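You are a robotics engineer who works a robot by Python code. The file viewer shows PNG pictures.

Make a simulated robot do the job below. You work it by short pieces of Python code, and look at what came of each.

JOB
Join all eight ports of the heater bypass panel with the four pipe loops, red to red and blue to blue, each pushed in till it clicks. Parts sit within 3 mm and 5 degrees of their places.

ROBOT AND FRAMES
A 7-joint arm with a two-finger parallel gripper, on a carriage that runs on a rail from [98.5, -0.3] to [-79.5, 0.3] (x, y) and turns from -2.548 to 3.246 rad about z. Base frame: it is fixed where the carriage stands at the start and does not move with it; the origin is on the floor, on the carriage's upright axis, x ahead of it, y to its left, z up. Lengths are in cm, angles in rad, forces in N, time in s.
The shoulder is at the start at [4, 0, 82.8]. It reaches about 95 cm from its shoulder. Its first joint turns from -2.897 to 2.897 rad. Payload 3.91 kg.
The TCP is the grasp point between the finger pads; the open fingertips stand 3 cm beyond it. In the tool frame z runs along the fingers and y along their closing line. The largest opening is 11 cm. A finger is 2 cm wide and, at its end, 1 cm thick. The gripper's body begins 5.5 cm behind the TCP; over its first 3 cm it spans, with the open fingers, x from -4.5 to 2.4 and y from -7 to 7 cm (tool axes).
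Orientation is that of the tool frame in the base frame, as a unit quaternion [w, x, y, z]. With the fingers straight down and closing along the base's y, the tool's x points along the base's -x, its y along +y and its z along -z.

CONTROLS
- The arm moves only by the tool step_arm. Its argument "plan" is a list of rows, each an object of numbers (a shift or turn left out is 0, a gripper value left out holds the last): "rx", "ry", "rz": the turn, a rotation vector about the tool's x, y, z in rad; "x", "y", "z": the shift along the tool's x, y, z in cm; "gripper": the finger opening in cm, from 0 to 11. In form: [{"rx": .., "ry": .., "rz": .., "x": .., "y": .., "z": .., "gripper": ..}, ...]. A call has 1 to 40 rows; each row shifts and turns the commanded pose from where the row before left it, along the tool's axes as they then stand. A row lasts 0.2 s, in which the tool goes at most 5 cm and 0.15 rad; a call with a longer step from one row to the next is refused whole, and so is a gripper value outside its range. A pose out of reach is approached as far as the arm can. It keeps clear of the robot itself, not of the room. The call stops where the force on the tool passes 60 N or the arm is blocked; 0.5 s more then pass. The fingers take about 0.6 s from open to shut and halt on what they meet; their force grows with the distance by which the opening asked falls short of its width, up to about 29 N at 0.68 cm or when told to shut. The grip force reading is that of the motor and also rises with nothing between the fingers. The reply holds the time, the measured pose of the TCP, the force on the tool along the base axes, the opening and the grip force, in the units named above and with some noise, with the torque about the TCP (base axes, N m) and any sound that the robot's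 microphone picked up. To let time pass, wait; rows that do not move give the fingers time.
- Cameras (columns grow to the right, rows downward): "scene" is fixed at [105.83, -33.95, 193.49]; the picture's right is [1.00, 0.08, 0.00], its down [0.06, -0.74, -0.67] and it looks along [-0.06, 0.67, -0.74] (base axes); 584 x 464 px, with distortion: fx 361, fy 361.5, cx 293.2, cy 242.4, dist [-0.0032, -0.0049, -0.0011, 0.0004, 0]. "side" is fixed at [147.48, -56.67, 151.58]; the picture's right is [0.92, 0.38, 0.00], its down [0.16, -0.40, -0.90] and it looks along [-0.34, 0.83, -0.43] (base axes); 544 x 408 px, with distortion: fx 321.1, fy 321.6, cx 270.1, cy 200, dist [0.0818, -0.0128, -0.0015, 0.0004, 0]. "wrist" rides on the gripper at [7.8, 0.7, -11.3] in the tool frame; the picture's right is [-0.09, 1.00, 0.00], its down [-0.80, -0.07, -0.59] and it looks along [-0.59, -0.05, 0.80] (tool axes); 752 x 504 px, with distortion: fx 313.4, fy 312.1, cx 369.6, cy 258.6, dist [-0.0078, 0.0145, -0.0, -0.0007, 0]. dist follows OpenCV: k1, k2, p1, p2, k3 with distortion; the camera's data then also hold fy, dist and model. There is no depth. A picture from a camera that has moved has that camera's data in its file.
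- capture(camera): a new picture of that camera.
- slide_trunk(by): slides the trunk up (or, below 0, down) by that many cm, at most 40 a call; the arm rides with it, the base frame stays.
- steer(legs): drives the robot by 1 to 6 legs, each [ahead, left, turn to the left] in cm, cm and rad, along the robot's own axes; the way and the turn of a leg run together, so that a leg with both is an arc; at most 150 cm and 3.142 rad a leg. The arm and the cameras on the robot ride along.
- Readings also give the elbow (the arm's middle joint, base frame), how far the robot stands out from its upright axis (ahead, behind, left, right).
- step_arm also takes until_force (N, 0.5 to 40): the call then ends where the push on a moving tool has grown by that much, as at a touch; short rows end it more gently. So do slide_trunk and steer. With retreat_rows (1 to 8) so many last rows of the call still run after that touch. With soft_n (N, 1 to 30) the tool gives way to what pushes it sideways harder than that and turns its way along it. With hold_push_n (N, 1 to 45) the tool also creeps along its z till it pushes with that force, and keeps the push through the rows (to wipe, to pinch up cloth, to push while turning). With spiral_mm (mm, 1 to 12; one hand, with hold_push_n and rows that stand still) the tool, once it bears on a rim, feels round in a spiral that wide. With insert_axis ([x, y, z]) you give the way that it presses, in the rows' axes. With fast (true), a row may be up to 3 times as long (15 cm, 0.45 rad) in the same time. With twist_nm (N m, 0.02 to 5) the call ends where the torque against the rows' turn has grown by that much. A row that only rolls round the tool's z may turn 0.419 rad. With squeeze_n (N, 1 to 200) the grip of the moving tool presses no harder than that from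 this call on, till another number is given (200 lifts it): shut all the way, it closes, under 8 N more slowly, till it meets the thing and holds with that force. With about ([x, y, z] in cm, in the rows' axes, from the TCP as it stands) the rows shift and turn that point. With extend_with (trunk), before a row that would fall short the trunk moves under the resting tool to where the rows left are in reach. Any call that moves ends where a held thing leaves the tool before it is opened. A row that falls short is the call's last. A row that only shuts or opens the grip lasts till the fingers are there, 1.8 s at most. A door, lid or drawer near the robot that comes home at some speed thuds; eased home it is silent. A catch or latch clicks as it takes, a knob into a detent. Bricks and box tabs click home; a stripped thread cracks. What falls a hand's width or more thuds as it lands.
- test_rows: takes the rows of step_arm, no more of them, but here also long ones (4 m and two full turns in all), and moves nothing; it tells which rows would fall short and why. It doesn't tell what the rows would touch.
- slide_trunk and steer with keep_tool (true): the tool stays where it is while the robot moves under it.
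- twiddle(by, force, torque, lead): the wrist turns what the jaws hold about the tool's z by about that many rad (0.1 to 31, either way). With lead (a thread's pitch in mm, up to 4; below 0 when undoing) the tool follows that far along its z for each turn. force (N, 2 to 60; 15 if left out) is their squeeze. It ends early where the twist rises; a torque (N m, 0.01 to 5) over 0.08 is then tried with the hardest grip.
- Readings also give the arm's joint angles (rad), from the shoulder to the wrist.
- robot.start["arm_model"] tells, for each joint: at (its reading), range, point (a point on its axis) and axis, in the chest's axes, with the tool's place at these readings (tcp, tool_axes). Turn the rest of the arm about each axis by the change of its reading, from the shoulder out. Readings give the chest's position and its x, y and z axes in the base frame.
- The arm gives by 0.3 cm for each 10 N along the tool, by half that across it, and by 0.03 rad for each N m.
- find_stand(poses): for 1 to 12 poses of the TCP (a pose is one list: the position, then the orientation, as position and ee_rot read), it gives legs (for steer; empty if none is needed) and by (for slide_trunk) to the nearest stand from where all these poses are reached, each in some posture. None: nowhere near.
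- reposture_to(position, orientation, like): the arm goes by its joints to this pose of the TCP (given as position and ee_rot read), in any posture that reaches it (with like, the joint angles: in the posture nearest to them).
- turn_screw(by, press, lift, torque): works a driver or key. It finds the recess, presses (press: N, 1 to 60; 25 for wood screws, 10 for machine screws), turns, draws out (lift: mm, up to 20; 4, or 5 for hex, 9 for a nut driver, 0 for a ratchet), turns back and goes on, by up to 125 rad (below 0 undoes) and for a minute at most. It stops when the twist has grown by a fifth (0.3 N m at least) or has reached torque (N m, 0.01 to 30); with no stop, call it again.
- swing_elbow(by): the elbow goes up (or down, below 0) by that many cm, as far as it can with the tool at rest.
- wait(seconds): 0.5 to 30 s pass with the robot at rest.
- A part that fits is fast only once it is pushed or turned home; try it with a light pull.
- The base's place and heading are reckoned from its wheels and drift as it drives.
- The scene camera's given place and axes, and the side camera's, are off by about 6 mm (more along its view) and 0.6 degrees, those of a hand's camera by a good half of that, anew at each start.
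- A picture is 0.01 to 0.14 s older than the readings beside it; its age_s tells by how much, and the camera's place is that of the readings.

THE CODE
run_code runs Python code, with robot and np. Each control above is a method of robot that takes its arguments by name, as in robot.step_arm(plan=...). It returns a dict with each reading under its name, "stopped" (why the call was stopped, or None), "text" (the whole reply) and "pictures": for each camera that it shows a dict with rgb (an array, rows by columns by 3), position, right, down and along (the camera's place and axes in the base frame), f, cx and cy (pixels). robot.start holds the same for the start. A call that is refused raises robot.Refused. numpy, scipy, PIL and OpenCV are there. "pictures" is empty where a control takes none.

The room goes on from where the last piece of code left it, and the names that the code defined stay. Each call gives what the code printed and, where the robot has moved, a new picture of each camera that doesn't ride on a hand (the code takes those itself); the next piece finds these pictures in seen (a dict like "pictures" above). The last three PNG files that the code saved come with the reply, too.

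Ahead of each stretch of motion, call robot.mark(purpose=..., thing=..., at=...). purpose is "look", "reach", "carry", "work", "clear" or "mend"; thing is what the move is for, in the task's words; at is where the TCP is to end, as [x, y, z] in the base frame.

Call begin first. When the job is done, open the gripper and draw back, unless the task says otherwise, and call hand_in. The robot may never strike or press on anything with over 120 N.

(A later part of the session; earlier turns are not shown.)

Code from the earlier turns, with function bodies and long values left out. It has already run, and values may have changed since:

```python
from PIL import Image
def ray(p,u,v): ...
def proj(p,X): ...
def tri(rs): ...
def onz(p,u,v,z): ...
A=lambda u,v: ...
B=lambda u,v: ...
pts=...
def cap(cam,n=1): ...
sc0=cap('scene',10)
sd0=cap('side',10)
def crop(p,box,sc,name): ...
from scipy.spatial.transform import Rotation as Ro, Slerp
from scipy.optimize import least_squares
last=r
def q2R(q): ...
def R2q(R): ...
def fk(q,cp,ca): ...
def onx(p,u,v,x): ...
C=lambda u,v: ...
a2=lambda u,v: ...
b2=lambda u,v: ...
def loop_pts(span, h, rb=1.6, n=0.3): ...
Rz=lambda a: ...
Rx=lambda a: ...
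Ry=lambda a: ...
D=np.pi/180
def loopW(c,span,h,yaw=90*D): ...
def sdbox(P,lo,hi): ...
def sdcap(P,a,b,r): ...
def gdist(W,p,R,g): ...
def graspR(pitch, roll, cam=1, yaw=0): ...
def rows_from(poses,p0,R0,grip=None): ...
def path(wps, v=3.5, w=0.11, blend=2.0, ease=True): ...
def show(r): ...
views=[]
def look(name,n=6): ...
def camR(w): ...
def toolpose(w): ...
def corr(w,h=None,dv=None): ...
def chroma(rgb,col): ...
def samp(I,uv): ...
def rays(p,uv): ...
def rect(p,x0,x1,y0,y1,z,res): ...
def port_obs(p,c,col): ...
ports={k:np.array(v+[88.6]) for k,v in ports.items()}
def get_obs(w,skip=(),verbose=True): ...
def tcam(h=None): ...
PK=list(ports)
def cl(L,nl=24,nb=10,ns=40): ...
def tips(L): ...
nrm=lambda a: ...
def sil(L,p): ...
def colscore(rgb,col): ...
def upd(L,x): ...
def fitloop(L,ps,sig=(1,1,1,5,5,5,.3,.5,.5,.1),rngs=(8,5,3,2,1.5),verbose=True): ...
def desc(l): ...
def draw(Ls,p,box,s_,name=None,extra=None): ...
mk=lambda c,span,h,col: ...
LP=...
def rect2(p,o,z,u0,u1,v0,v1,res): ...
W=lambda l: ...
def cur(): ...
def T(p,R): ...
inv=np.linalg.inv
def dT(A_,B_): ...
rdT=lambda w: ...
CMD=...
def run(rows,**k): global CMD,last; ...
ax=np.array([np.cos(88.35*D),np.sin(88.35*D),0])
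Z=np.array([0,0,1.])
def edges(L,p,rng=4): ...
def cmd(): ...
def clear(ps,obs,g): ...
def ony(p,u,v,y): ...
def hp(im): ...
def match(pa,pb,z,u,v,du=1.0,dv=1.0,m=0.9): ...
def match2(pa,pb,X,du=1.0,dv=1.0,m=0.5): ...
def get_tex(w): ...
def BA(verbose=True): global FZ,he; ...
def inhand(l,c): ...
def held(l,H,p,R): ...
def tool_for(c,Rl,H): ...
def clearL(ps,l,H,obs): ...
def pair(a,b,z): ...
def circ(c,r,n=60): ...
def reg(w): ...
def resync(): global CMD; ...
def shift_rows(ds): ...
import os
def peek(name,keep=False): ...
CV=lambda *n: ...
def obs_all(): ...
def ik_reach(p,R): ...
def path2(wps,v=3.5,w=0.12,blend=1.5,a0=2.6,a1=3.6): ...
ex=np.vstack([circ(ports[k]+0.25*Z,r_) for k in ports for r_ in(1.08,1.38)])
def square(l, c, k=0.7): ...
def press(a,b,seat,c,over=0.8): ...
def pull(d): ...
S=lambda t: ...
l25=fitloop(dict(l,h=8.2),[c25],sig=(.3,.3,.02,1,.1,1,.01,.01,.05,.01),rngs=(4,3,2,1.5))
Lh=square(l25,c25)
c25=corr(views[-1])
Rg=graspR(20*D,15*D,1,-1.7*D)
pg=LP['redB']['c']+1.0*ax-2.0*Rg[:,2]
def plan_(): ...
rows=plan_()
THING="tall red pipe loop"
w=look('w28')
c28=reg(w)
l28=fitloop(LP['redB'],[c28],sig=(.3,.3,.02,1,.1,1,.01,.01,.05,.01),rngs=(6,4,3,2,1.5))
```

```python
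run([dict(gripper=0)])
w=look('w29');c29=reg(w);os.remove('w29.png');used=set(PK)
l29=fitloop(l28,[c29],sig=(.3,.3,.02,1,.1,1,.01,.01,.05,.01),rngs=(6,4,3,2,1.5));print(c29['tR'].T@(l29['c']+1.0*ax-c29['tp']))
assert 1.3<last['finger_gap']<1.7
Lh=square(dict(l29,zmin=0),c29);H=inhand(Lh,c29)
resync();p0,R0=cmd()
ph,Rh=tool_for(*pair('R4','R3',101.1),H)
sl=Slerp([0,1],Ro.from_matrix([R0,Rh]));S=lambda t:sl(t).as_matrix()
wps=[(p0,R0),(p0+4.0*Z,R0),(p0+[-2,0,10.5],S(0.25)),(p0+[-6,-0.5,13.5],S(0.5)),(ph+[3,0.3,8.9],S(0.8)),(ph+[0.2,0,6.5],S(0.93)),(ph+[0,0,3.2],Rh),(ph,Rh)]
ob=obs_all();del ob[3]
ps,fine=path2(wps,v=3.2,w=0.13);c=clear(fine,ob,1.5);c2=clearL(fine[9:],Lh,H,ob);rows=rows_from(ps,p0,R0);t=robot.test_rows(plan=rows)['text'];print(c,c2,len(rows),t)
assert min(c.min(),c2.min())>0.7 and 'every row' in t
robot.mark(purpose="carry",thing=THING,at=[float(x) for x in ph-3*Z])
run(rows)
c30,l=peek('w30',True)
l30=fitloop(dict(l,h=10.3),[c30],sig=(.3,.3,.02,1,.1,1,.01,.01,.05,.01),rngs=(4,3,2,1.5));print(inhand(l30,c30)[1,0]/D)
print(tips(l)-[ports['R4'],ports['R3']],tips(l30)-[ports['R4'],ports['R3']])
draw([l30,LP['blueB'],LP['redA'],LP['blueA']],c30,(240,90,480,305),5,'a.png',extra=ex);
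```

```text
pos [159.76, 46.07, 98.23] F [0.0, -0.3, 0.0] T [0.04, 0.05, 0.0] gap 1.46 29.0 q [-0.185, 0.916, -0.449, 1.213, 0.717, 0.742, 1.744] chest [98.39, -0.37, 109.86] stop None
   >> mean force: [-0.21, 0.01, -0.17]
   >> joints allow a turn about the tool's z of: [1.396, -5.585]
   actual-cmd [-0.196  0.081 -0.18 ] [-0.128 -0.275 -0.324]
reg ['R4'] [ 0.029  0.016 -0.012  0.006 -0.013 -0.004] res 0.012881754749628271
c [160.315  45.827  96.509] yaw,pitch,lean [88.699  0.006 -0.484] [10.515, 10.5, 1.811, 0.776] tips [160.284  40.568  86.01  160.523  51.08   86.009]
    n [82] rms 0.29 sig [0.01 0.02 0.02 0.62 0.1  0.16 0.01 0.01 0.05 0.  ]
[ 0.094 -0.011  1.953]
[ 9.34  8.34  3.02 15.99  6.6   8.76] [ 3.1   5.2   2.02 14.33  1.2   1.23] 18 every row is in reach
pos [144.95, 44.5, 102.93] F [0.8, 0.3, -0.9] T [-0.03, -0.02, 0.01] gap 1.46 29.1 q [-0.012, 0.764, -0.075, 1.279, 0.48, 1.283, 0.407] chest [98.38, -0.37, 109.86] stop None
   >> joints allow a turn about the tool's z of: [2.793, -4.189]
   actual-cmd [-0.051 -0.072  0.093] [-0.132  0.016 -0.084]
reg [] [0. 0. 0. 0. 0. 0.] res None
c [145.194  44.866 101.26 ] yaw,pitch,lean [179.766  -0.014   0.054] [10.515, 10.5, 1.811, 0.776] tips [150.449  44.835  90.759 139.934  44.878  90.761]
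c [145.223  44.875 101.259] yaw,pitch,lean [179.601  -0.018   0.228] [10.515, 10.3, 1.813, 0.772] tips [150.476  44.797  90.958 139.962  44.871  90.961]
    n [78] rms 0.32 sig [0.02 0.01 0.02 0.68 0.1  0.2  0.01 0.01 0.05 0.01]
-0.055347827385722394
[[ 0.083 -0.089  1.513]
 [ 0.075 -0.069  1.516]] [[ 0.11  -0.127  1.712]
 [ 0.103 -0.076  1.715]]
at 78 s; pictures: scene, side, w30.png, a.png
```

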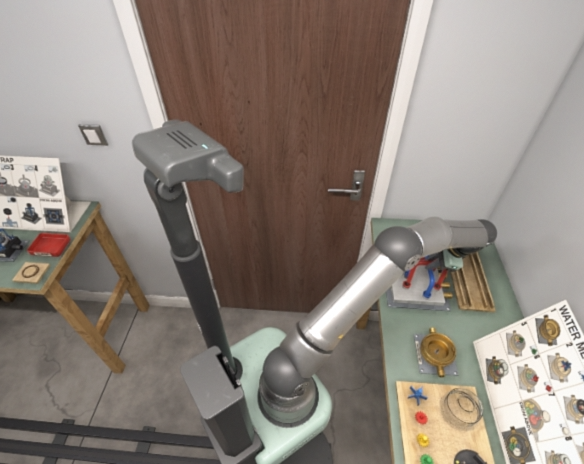

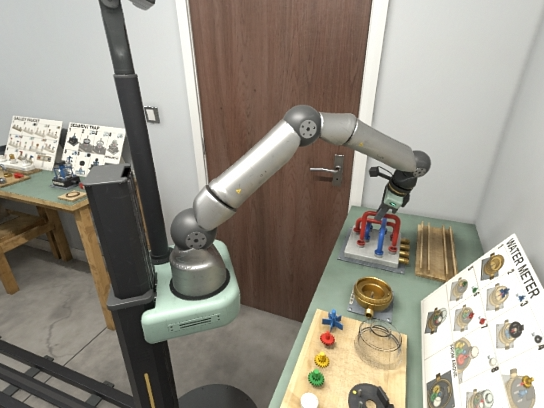

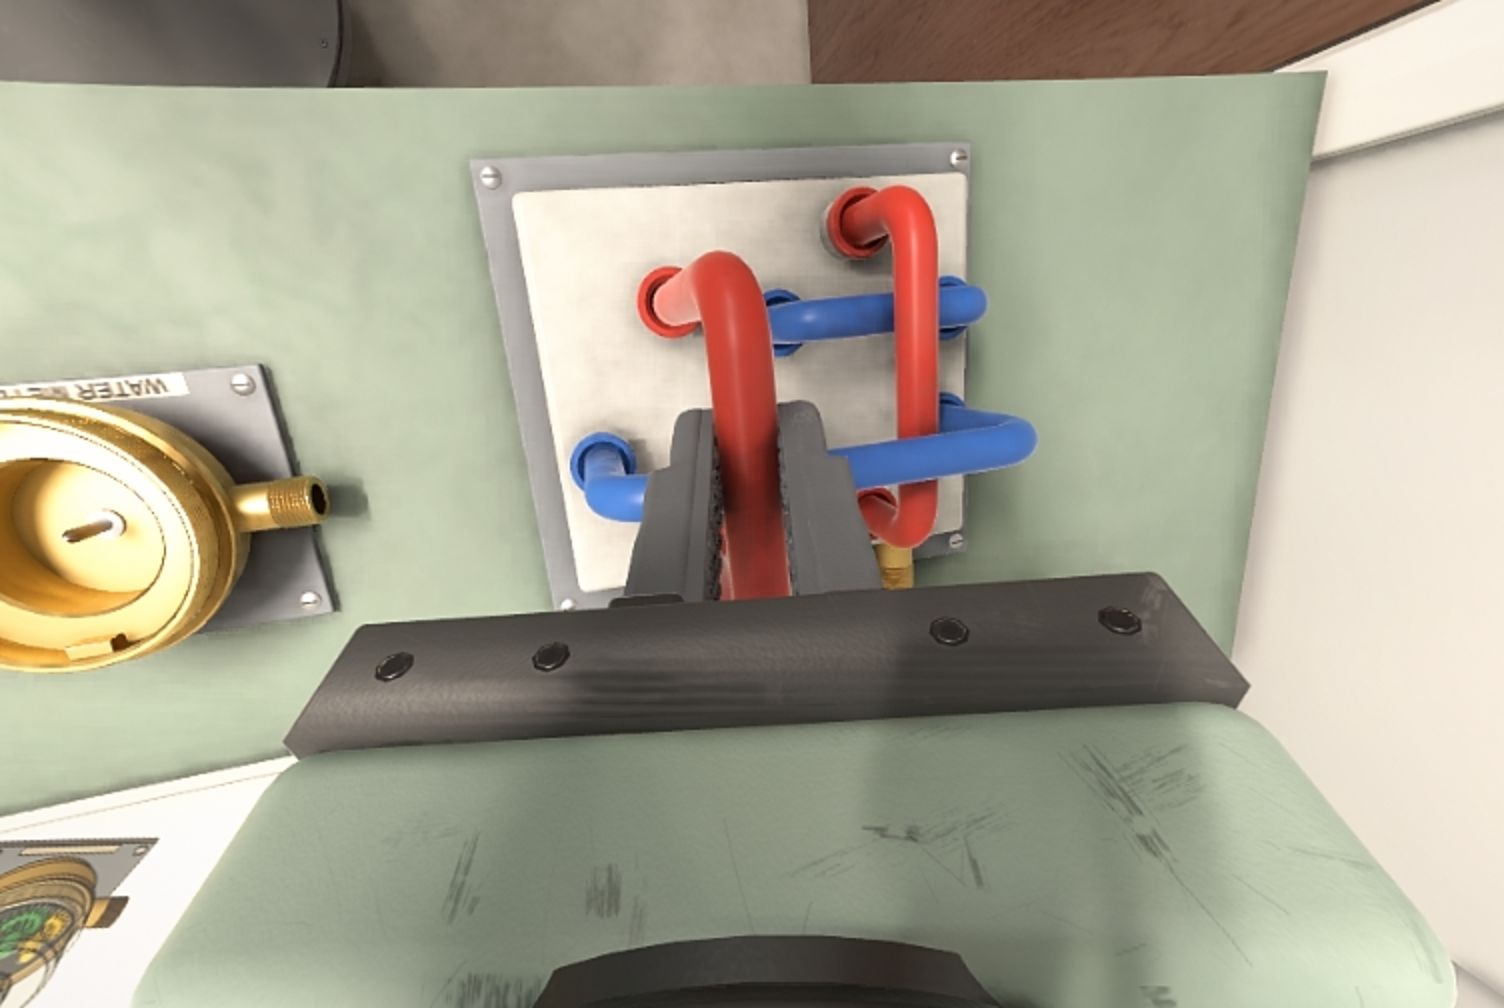

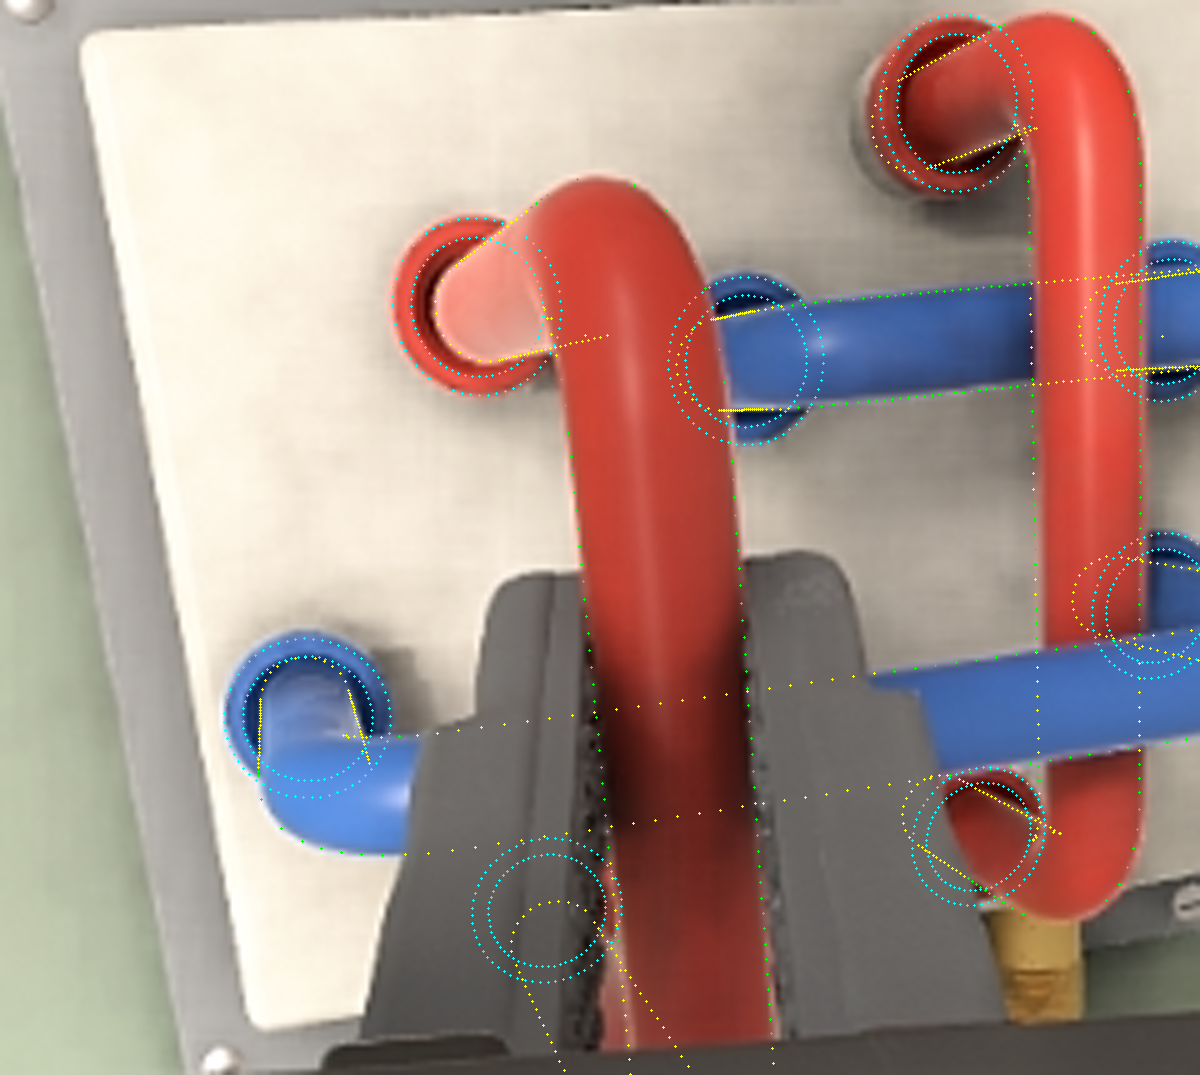

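```python
Lh=square(l30,c30);H=inhand(Lh,c30)
press('R4','R3',98.1,c30)
c,l=peek('w31',True)
```

```text
pos [144.74, 44.56, 99.79] F [-4.8, -1.3, 12.7] T [-0.07, 0.11, 0.07] gap 1.46 29.4 q [-0.005, 0.803, -0.063, 1.304, 0.49, 1.227, 0.367] chest [98.33, -0.35, 109.87] stop None
   >> mean force: [-4.12, -0.97, 13.11]
   >> joints allow a turn about the tool's z of: [2.793, -4.189]
   >> heard: snap
   actual-cmd [-0.167  0.039  0.865] [0.357 0.094 0.205]
reg [] [0. 0. 0. 0. 0. 0.] res None
c [145.051  45.     98.076] yaw,pitch,lean [-179.823   -0.131   -0.418] [10.515, 10.3, 1.813, 0.772] tips [150.284  45.091  87.764 139.77   45.059  87.788]
at 81 s; pictures: scene, side, w31.png
```

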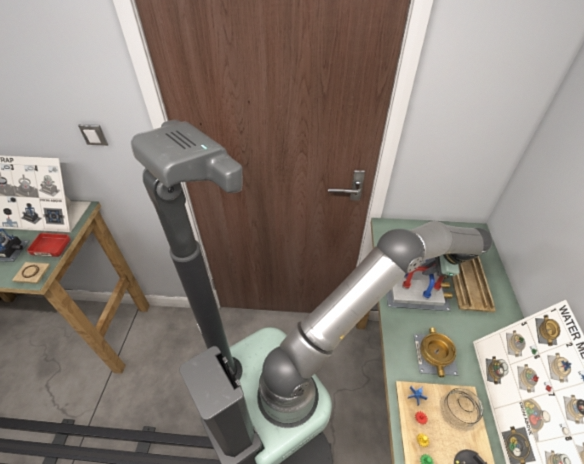

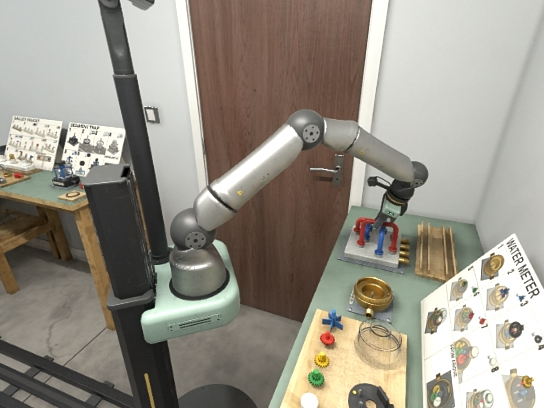

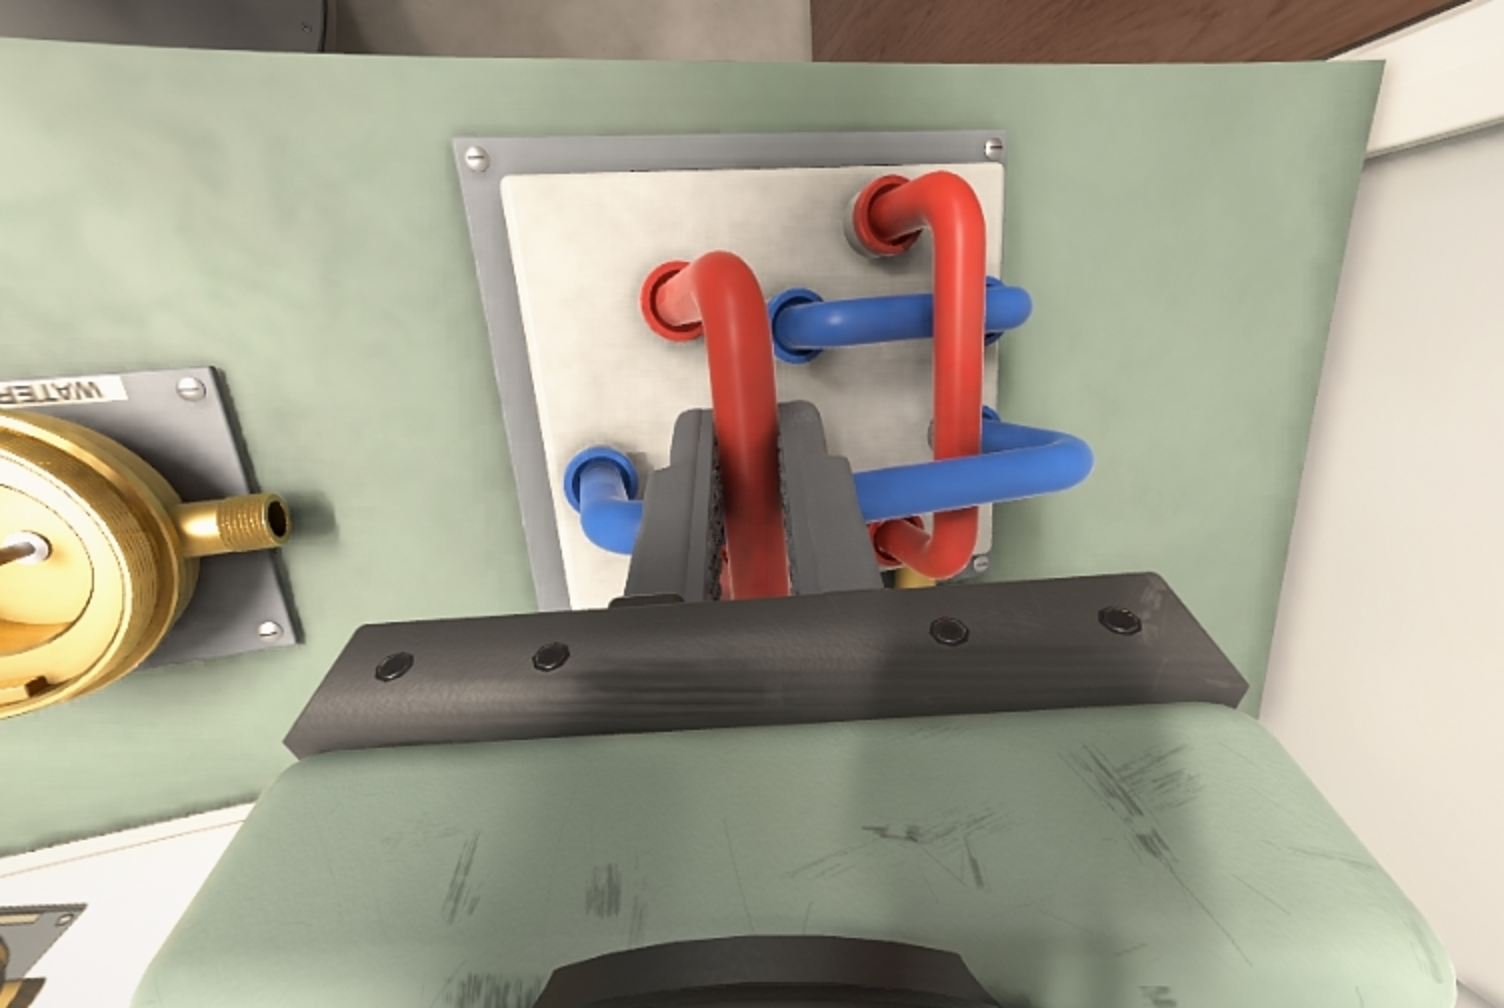

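```python
pull(1.0);c,l=peek('w32')
```

```text
pos [144.74, 44.57, 99.79] F [-5.2, -0.8, -6.6] T [0.09, -0.05, 0.04] gap 1.46 29.7 q [-0.005, 0.799, -0.063, 1.309, 0.489, 1.225, 0.367] chest [98.3, -0.23, 109.74] stop None
   >> mean force: [-4.52, -1.58, -6.64]
   >> joints allow a turn about the tool's z of: [2.793, -4.189]
   actual-cmd [-0.17   0.04  -0.138] [0.316 0.108 0.218]
reg [] [0. 0. 0. 0. 0. 0.] res None
c [145.03   44.977  98.057] yaw,pitch,lean [-179.816   -0.138   -0.398] [10.515, 10.3, 1.813, 0.772] tips [150.263  45.066  87.744 139.748  45.032  87.769]
at 83 s; pictures: scene, side
```

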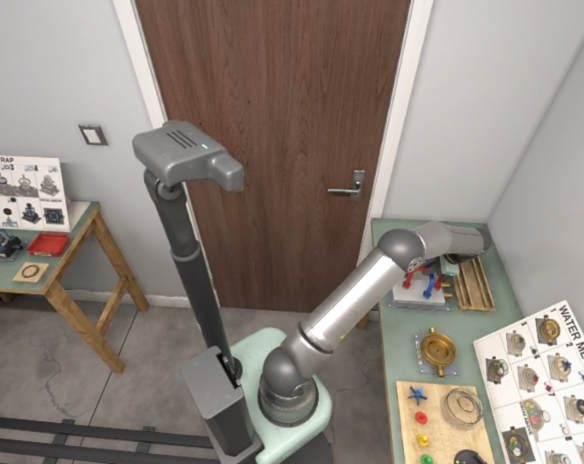

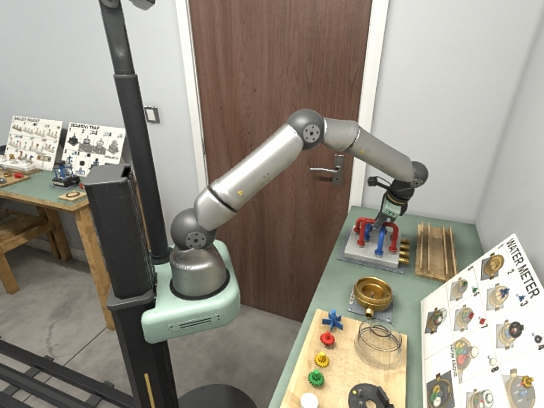

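```python
run(shift_rows([[-0.11,-0.04,0.07]]+[[0,0,0]]*3));c,l=peek('w33')
```

```text
pos [144.9, 44.61, 100.49] F [0.4, 1.1, -0.1] T [0.12, 0.03, -0.06] gap 1.46 28.7 q [-0.009, 0.792, -0.066, 1.306, 0.485, 1.232, 0.377] chest [98.3, -0.22, 109.75] stop None
   >> mean force: [0.25, 0.95, -1.66]
   >> joints allow a turn about the tool's z of: [2.793, -4.189]
   >> heard: pop
   actual-cmd [0.038 0.084 0.368] [ 0.076 -0.017  0.017]
reg [] [0. 0. 0. 0. 0. 0.] res None
c [145.111  44.995  98.651] yaw,pitch,lean [179.984   0.035  -0.086] [10.515, 10.3, 1.813, 0.772] tips [150.375  45.009  88.355 139.86   45.012  88.348]
at 84 s; pictures: scene, side
```

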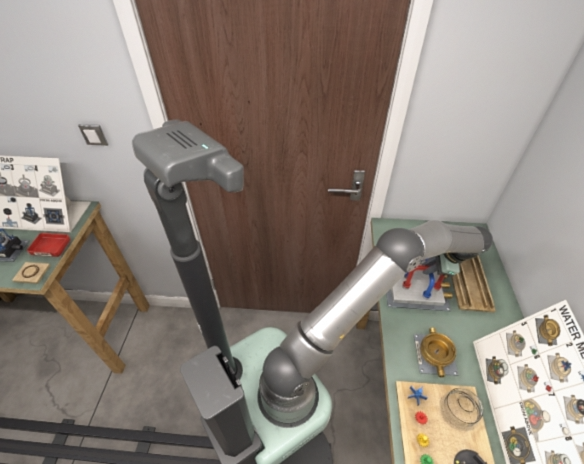

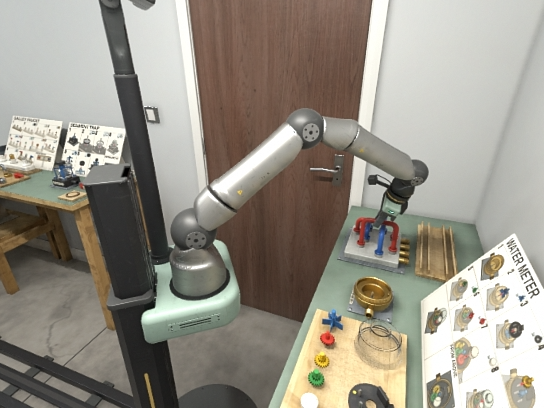

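```python
robot.mark(purpose="work",thing=THING+" (lift clear and press home again)",at=[144.75,44.57,99.8])
run(shift_rows([[0,0.01,0.5],[0,0,0.9],[0,0,1.0],[0,0,0.6]]))
c,l=peek('w34')
l34=fitloop(l,[c],sig=(.3,.3,.02,1,.1,1,.01,.01,.01,.01),rngs=(4,3,2,1.5));e=tips(l34)-[ports['R4'],ports['R3']];print(e)
draw([l34,LP['blueA']],c,(240,90,480,305),4,'a.png',extra=ex)
assert np.abs(e[:,:2]).max()<0.2
run(shift_rows([[0,0,-0.5]]*4+[[0,0,-0.4]]*3+[[0,0,-0.3]]*2+[[0,0,-0.27]]*2+[[0,0,0]]*3),until_force=30)
c,l=peek('w35')
```

```text
pos [144.8, 44.56, 103.26] F [0.1, 0.0, -0.4] T [-0.01, -0.03, -0.01] gap 1.46 29.1 q [-0.01, 0.759, -0.07, 1.281, 0.475, 1.285, 0.405] chest [98.3, -0.24, 109.74] stop None
   >> joints allow a turn about the tool's z of: [2.793, -4.189]
   actual-cmd [-0.03  -0.022  0.286] [-0.151 -0.005  0.125]
reg [] [0. 0. 0. 0. 0. 0.] res None
c [145.069  44.913 101.508] yaw,pitch,lean [179.999  -0.033   0.095] [10.515, 10.3, 1.813, 0.772] tips [150.32   44.896  91.205 139.805  44.896  91.211]
c [145.067  44.919 101.507] yaw,pitch,lean [179.9    -0.036   0.133] [10.515, 10.3, 1.813, 0.769] tips [150.318  44.886  91.204 139.803  44.905  91.211]
    n [80] rms 0.31 sig [0.02 0.01 0.02 0.64 0.1  0.18 0.01 0.01 0.01 0.01]
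[[-0.048 -0.038  1.958]
 [-0.056 -0.042  1.965]]
pos [144.81, 44.56, 99.83] F [-2.3, 1.9, 21.0] T [0.01, 0.12, -0.01] gap 1.46 28.4 q [-0.002, 0.801, -0.059, 1.309, 0.489, 1.22, 0.368] chest [98.21, -0.33, 109.76] stop None
   >> mean force: [-2.64, 1.49, 21.25]
   >> joints allow a turn about the tool's z of: [2.967, -4.189]
   >> heard: snap
   actual-cmd [-0.072  0.076  1.29 ] [ 0.51  -0.033  0.085]
reg [] [0. 0. 0. 0. 0. 0.] res None
c [145.078  44.995  98.09 ] yaw,pitch,lean [-179.908    0.043   -0.553] [10.515, 10.3, 1.813, 0.772] tips [150.343  45.103  87.794 139.828  45.086  87.786]
at 88 s; pictures: scene, side, a.png
```

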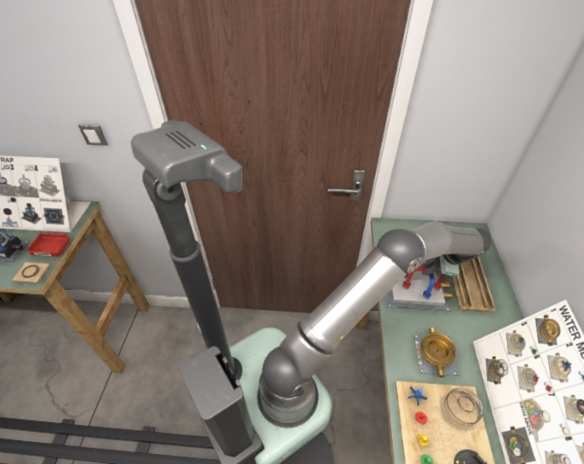

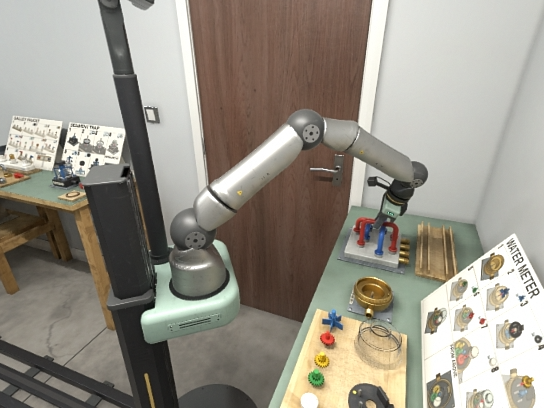

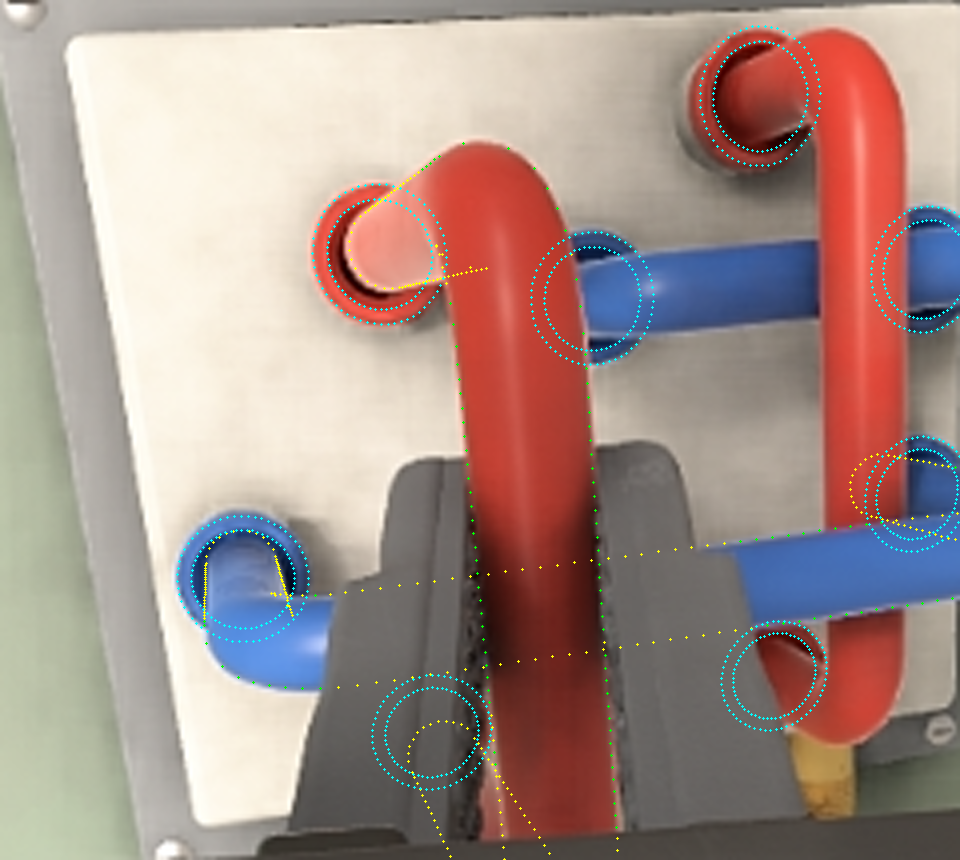

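```python
pull(1.17);c,l=peek('w36')
```

```text
pos [144.8, 44.57, 99.84] F [1.9, 3.9, -5.1] T [0.26, -0.02, 0.06] gap 1.46 28.9 q [-0.003, 0.794, -0.059, 1.316, 0.487, 1.216, 0.37] chest [98.43, -0.37, 109.78] stop None
   >> mean force: [2.49, 2.9, -4.7]
   >> joints allow a turn about the tool's z of: [2.793, -4.189]
   actual-cmd [0.034 0.025 0.009] [0.369 0.027 0.103]
reg [] [0. 0. 0. 0. 0. 0.] res None
c [145.078  44.958  98.121] yaw,pitch,lean [-179.994   -0.056   -0.406] [10.515, 10.3, 1.813, 0.772] tips [150.326  45.031  87.816 139.811  45.03   87.826]
at 89 s; pictures: scene, side
```

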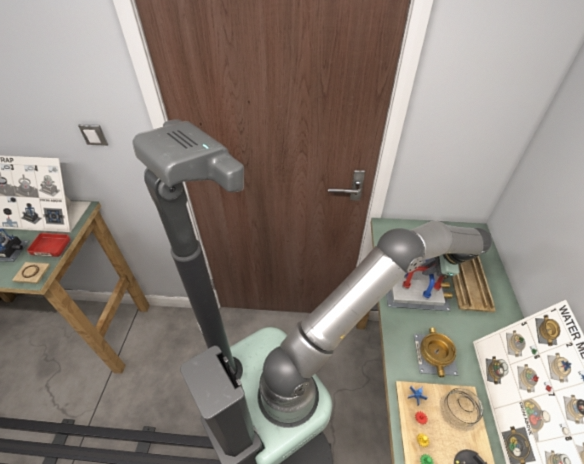

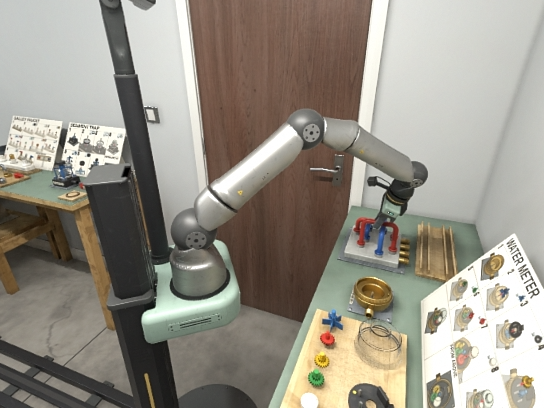

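```python
LP['redB']['c'],LP['redB']['R']=pair('R4','R3',98.1)
pe=CMD[:3,3]-5*CMD[:3,2]+[0,-5,12]
robot.mark(purpose="clear",thing=THING,at=[float(x) for x in pe])
run(shift_rows([[0.03,0.04,-0.18]])+[dict(gripper=4.0)])
p0,R0=cmd();ps,fine=path2([(p0,R0),(p0+4.5*Z+[0.3,-0.8,0],R0),(pe,R0)]);print(clear(fine,obs_all(),4.0))
run(rows_from(ps,p0,R0,grip=[4.0]*3+[11.0]*(len(ps)-3)))
w=look('w37');c37=reg(w)
# fixed cameras, registered on the ports of the first pictures
def regfix(p,uvs):
    def mkp(x):
        o=dict(p);Rm=Ro.from_rotvec(x[3:]*D).as_matrix();o['position']=p['position']+x[:3]
        for k in('right','down','along'):o[k]=Rm@p[k]
        return o
    X=np.array([ports[k]+0.15*Z for k in PK])
    f=least_squares(lambda x:np.r_[(proj(mkp(x),X)-uvs).ravel()/0.3,x/0.6],np.zeros(6));print(np.abs(f.fun[:16]).max()*.3);return mkp(f.x)
sdF=regfix(cap('side',8),np.array([B(*pts[k][1]) for k in PK]));scF=regfix(cap('scene',8),np.array([A(*pts[k][0]) for k in PK]))
VW={w['name']:w for w in views}
for k in LP:
    LP[k]['zmin']=90.2;print(k,LP[k]['c']);fitloop(LP[k],[c37,sdF,scF]+(CV(36) if k!='redB' else []),sig=(.3,.3,.6,2,3,2,.01,.01,.05,.03),rngs=(3,2,1.5))
draw(LP.values(),sdF,(335,195,425,280),11,'a.png');
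```

```text
pos [144.54, 44.56, 99.96] F [-0.1, -0.3, -0.1] T [-0.02, 0.0, -0.02] gap 3.95 0.0 q [-0.003, 0.792, -0.058, 1.316, 0.487, 1.218, 0.368] chest [98.4, -0.4, 109.79] stop None
   >> joints allow a turn about the tool's z of: [2.793, -4.189]
   actual-cmd [ 0.003 -0.061  0.226] [ 0.348 -0.106 -0.079]
[ 6.05  5.27  0.61  1.   21.67 16.2   6.19]
pos [146.75, 38.18, 116.47] F [0.0, -0.3, -0.2] T [0.03, 0.0, 0.01] gap 10.98 0.1 q [0.084, 0.607, -0.087, 1.173, 0.438, 1.56, 0.419] chest [98.39, -0.42, 109.78] stop None
   >> joints allow a turn about the tool's z of: [2.793, -4.189]
   actual-cmd [-0.011  0.011  0.127] [ 0.08  -0.047 -0.075]
reg [] [0. 0. 0. 0. 0. 0.] res None
0.24936377817405742
0.25436697869554337
redB [145.112  44.936  98.1  ]
c [145.094  44.928  98.398] yaw,pitch,lean [179.743   0.175   0.531] [10.512, 10.5, 1.824, 0.776] tips [150.382  44.807  87.914 139.87   44.854  87.882]
    n [123, 165, 143] rms 0.25 sig [0.04 0.02 0.03 0.68 0.44 0.22 0.01 0.01 0.05 0.01]
blueB [141.099  53.431  91.7  ]
c [141.037  53.547  91.827] yaw,pitch,lean [90.323 -0.056 -0.202] [7.966, 4.0, 1.238, 0.77] tips [141.074  49.568  87.823 141.029  57.534  87.831]
    n [63, 44, 0, 68] rms 0.21 sig [0.01 0.2  0.19 1.17 2.07 0.17 0.01 0.01 0.05 0.01]
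redA [143.762  53.439  93.85 ]
c [143.776  53.499  93.95 ] yaw,pitch,lean [-179.852   -0.295    0.744] [13.014, 6.3, 1.822, 0.778] tips [150.25   53.434  87.617 137.236  53.4    87.684]
    n [97, 128, 36, 102] rms 0.27 sig [0.04 0.03 0.04 0.89 0.62 0.34 0.01 0.01 0.04 0.01]
blueA [146.26   49.232  96.   ]
c [146.212  49.289  96.08 ] yaw,pitch,lean [90.29   0.619 -0.266] [16.004, 8.4, 1.82, 0.766] tips [146.292  41.197  87.767 146.211  57.2    87.594]
    n [107, 104, 78, 71] rms 0.26 sig [0.01 0.04 0.05 0.27 0.53 0.08 0.01 0.01 0.04 0.01]
at 92 s; pictures: scene, side, w37.png, a.png
```

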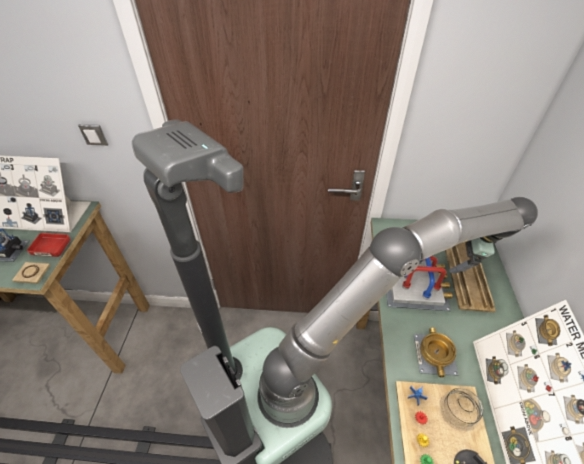

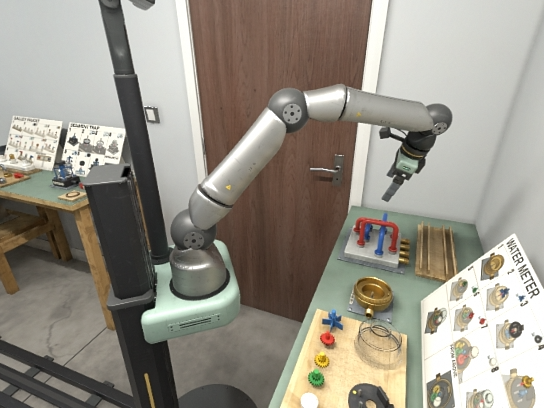

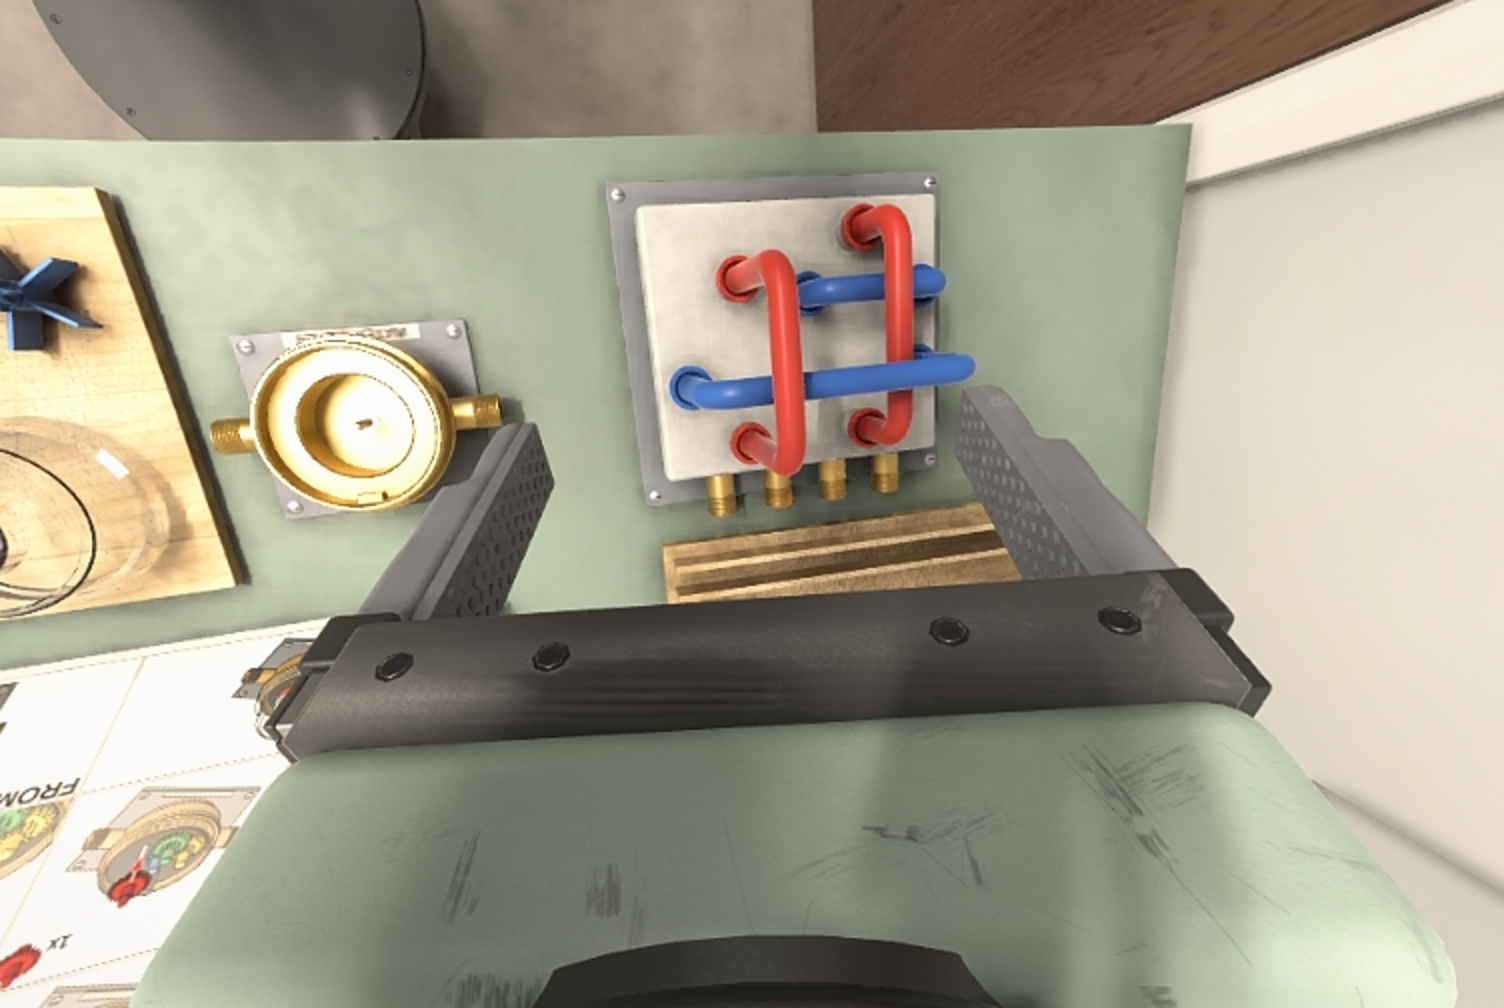

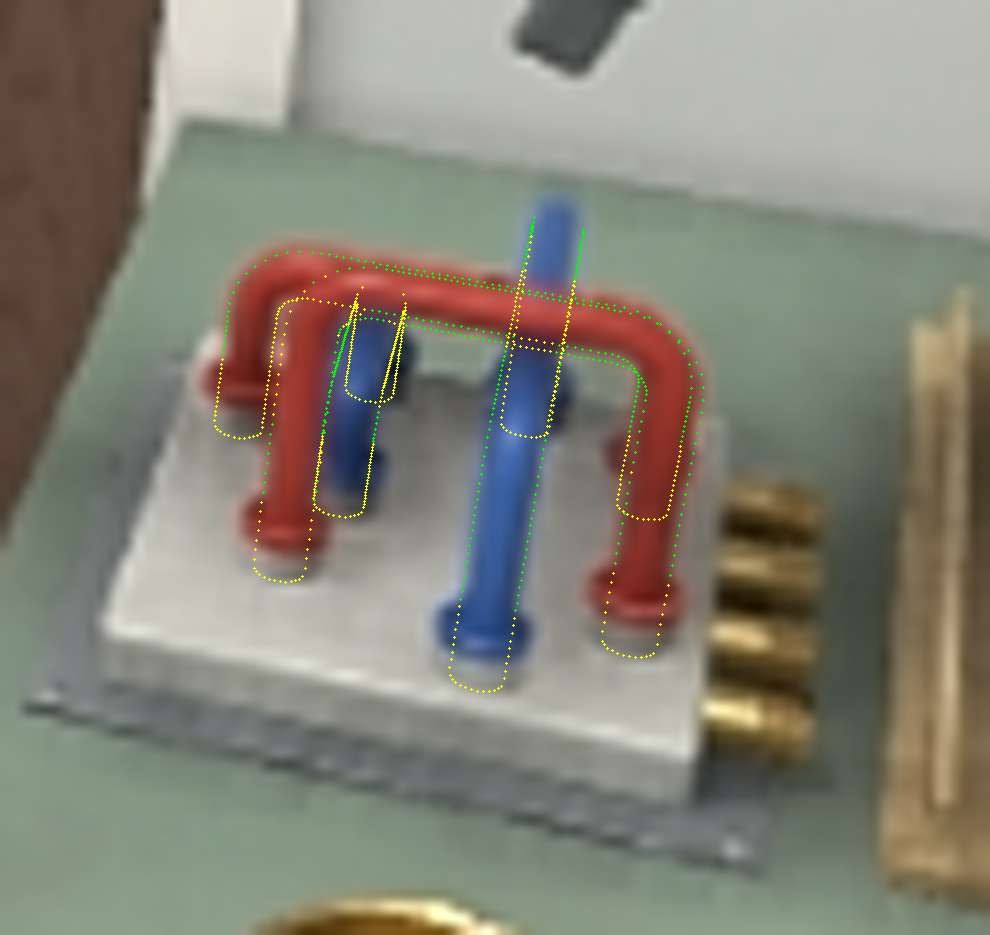

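```python
for k,o in(('redB','redA'),('redA','redB')):
    l=dict(LP[k],occ=W(LP[o]));print(k)
    fitloop(l,[c37,scF],sig=(.3,.3,.6,1,3,.3,.01,.01,.05,.03),rngs=(3,2,1.5))
    fitloop(l,[c37,scF,sdF],sig=(.3,.3,.6,1,3,.3,.01,.01,.05,.03),rngs=(3,2,1.5))
Image.fromarray(np.hstack([draw(LP.values(),scF,(385,240,455,310),10),draw(LP.values(),c37,(340,100,480,240),5)])).save('a.png')
```

```text
redB
c [145.082  44.91   98.449] yaw,pitch,lean [179.819   0.662  -0.052] [10.515, 10.5, 1.808, 0.767] tips [150.461  44.903  88.01  139.947  44.936  87.889]
    n [123, 142] rms 0.24 sig [0.04 0.02 0.07 0.57 0.59 0.18 0.01 0.01 0.05 0.01]
c [145.075  44.929  98.393] yaw,pitch,lean [179.864   0.461   0.105] [10.513, 10.5, 1.816, 0.765] tips [150.415  44.897  87.935 139.903  44.922  87.851]
    n [123, 142, 59] rms 0.25 sig [0.04 0.02 0.06 0.57 0.47 0.17 0.01 0.01 0.05 0.01]
redA
c [143.687  53.528  93.9  ] yaw,pitch,lean [179.78    0.634   0.303] [13.014, 6.3, 1.822, 0.775] tips [150.263  53.47   87.672 137.251  53.52   87.528]
    n [98, 35] rms 0.26 sig [0.05 0.07 0.12 0.9  0.71 0.28 0.01 0.01 0.05 0.01]
c [143.758  53.447  94.057] yaw,pitch,lean [179.738   0.378   0.413] [13.014, 6.3, 1.825, 0.771] tips [150.306  53.371  87.8   137.293  53.431  87.714]
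    n [100, 37, 75] rms 0.25 sig [0.04 0.03 0.06 0.91 0.56 0.26 0.01 0.01 0.05 0.01]
at 92 s; pictures: a.png
```

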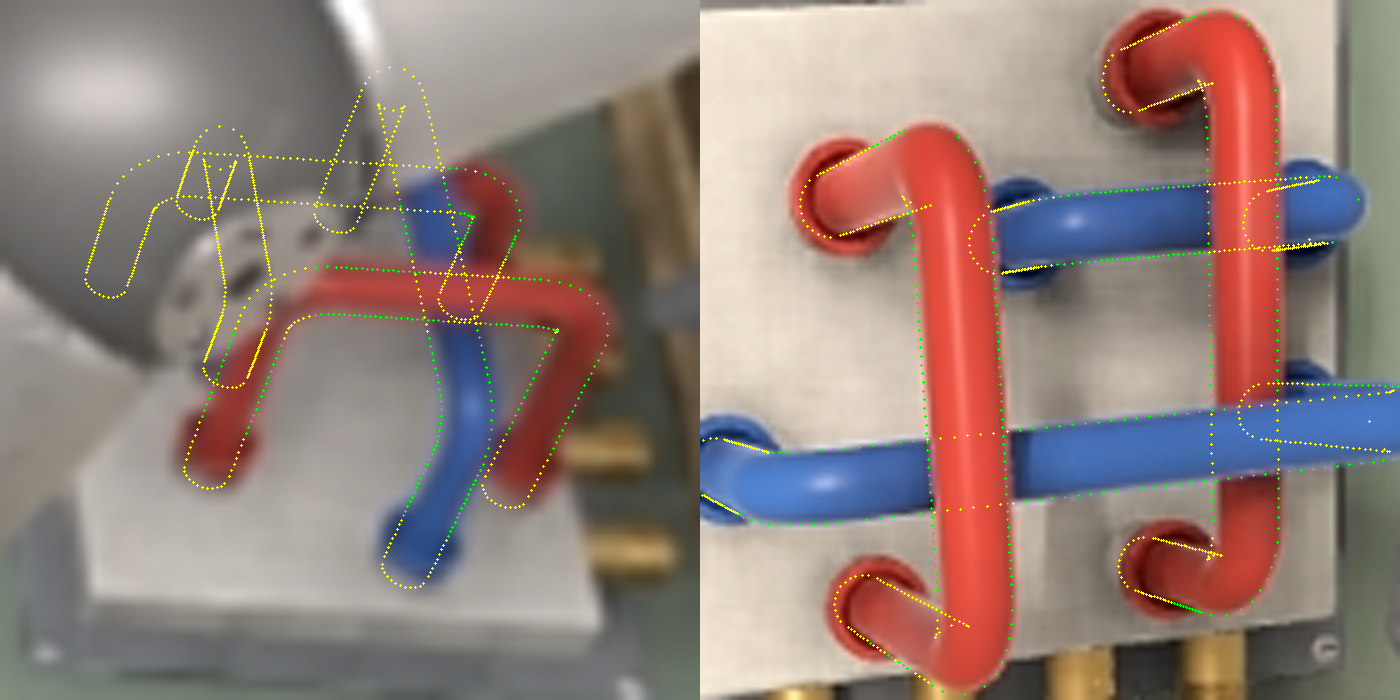

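```python
sc0F=dict(scF,rgb=sc0['rgb']);sd0F=dict(sdF,rgb=sd0['rgb'])
rack={'redB':[167.58,45.72,96.51],'redA':[160.9,62.86,92.3],'blueA':[168.0,62.13,94.44]}
RL={k:dict(LP[k],c=np.array(v),R=Rz(88.3*D),zmin=88.5) for k,v in rack.items()}
for k in RL:
    print(k,'rack: fixed+w1,w3 / wrist only')
    fitloop(RL[k],[sc0F,sd0F]+CV(1,2,3),sig=(.3,.3,.6,1,.05,1,.01,.01,.01,.03),rngs=(3,2,1.5))
    fitloop(RL[k],CV(1,2,3),sig=(.3,.3,.6,1,.05,1,.01,.01,.01,.03),rngs=(3,2,1.5))
print('red parked, side-on and top views')
fitloop(dict(RL['redB'],c=np.array([160.4,45.8,96.55])),CV(10,11,14,25,26,28),sig=(.3,.3,.6,1,.05,1,.01,.01,.01,.03),rngs=(4,3,2,1.5))
print('seated, x and y held at the ports; each camera alone')
for k,o in(('redA','redB'),('blueA','blueB'),('redB','redA')):
    print(k,[round(float(fitloop(dict(LP[k],occ=W(LP[o])),[p],sig=(.01,.01,.6,.01,.01,.01,.01,.01,.01,.03),rngs=(3,2,1.5),verbose=False)['c'][2]),2) for p in(c37,scF,sdF)])
```

```text
redB rack: fixed+w1,w3 / wrist only
c [167.557  45.647  96.576] yaw,pitch,lean [88.38   0.008  0.204] [10.514, 10.5, 1.8, 0.765] tips [167.371  40.392  86.077 167.668  50.902  86.076]
    n [118, 105, 188, 48, 103] rms 0.26 sig [0.01 0.02 0.02 0.28 0.05 0.12 0.01 0.01 0.01 0.01]
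c [167.568  45.664  96.558] yaw,pitch,lean [88.331  0.007  0.073] [10.514, 10.5, 1.8, 0.764] tips [167.402  40.409  86.059 167.708  50.918  86.057]
    n [188, 47, 101] rms 0.21 sig [0.01 0.02 0.02 0.45 0.05 0.14 0.01 0.01 0.01 0.01]
redA rack: fixed+w1,w3 / wrist only
c [160.89   62.887  92.342] yaw,pitch,lean [88.267  0.003 -0.031] [13.012, 6.3, 1.801, 0.789] tips [160.697  56.384  86.043 161.09   69.39   86.042]
    n [132, 96, 133, 144, 30] rms 0.3 sig [0.02 0.02 0.03 0.48 0.05 0.11 0.01 0.01 0.01 0.01]
c [160.92   62.886  92.299] yaw,pitch,lean [88.22   0.008  0.362] [13.013, 6.3, 1.801, 0.793] tips [160.678  56.383  86.    161.082  69.389  85.999]
    n [132, 145, 30] rms 0.26 sig [0.02 0.02 0.03 0.47 0.05 0.11 0.01 0.01 0.01 0.01]
blueA rack: fixed+w1,w3 / wrist only
c [168.045  62.132  94.428] yaw,pitch,lean [88.754 -0.013 -0.678] [16.006, 8.4, 1.8, 0.77] tips [167.97   54.131  86.027 168.318  70.133  86.031]
    n [153, 64, 23, 117, 35] rms 0.3 sig [0.02 0.04 0.03 0.33 0.05 0.1  0.01 0.01 0.01 0.01]
c [168.063  62.178  94.404] yaw,pitch,lean [88.627 -0.009 -0.888] [16.006, 8.4, 1.801, 0.772] tips [168.002  54.175  86.004 168.385  70.177  86.006]
    n [23, 117, 36] rms 0.25 sig [0.03 0.04 0.04 0.35 0.05 0.12 0.01 0.01 0.01 0.01]
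red parked, side-on and top views
c [160.36   45.798  96.542] yaw,pitch,lean [88.58  -0.026  0.726] [10.509, 10.5, 1.804, 0.775] tips [160.097  40.553  86.041 160.358  51.059  86.045]
    n [155, 161, 148, 113, 106, 90] rms 0.27 sig [0.01 0.01 0.   0.4  0.04 0.09 0.01 0.01 0.01 0.  ]
seated, x and y held at the ports; each camera alone
redA [94.05, 94.1, 94.07]
blueA [95.71, 96.54, 95.89]
redB [98.36, 98.43, 98.29]
at 92 s; pictures: none, as the robot has not moved
```

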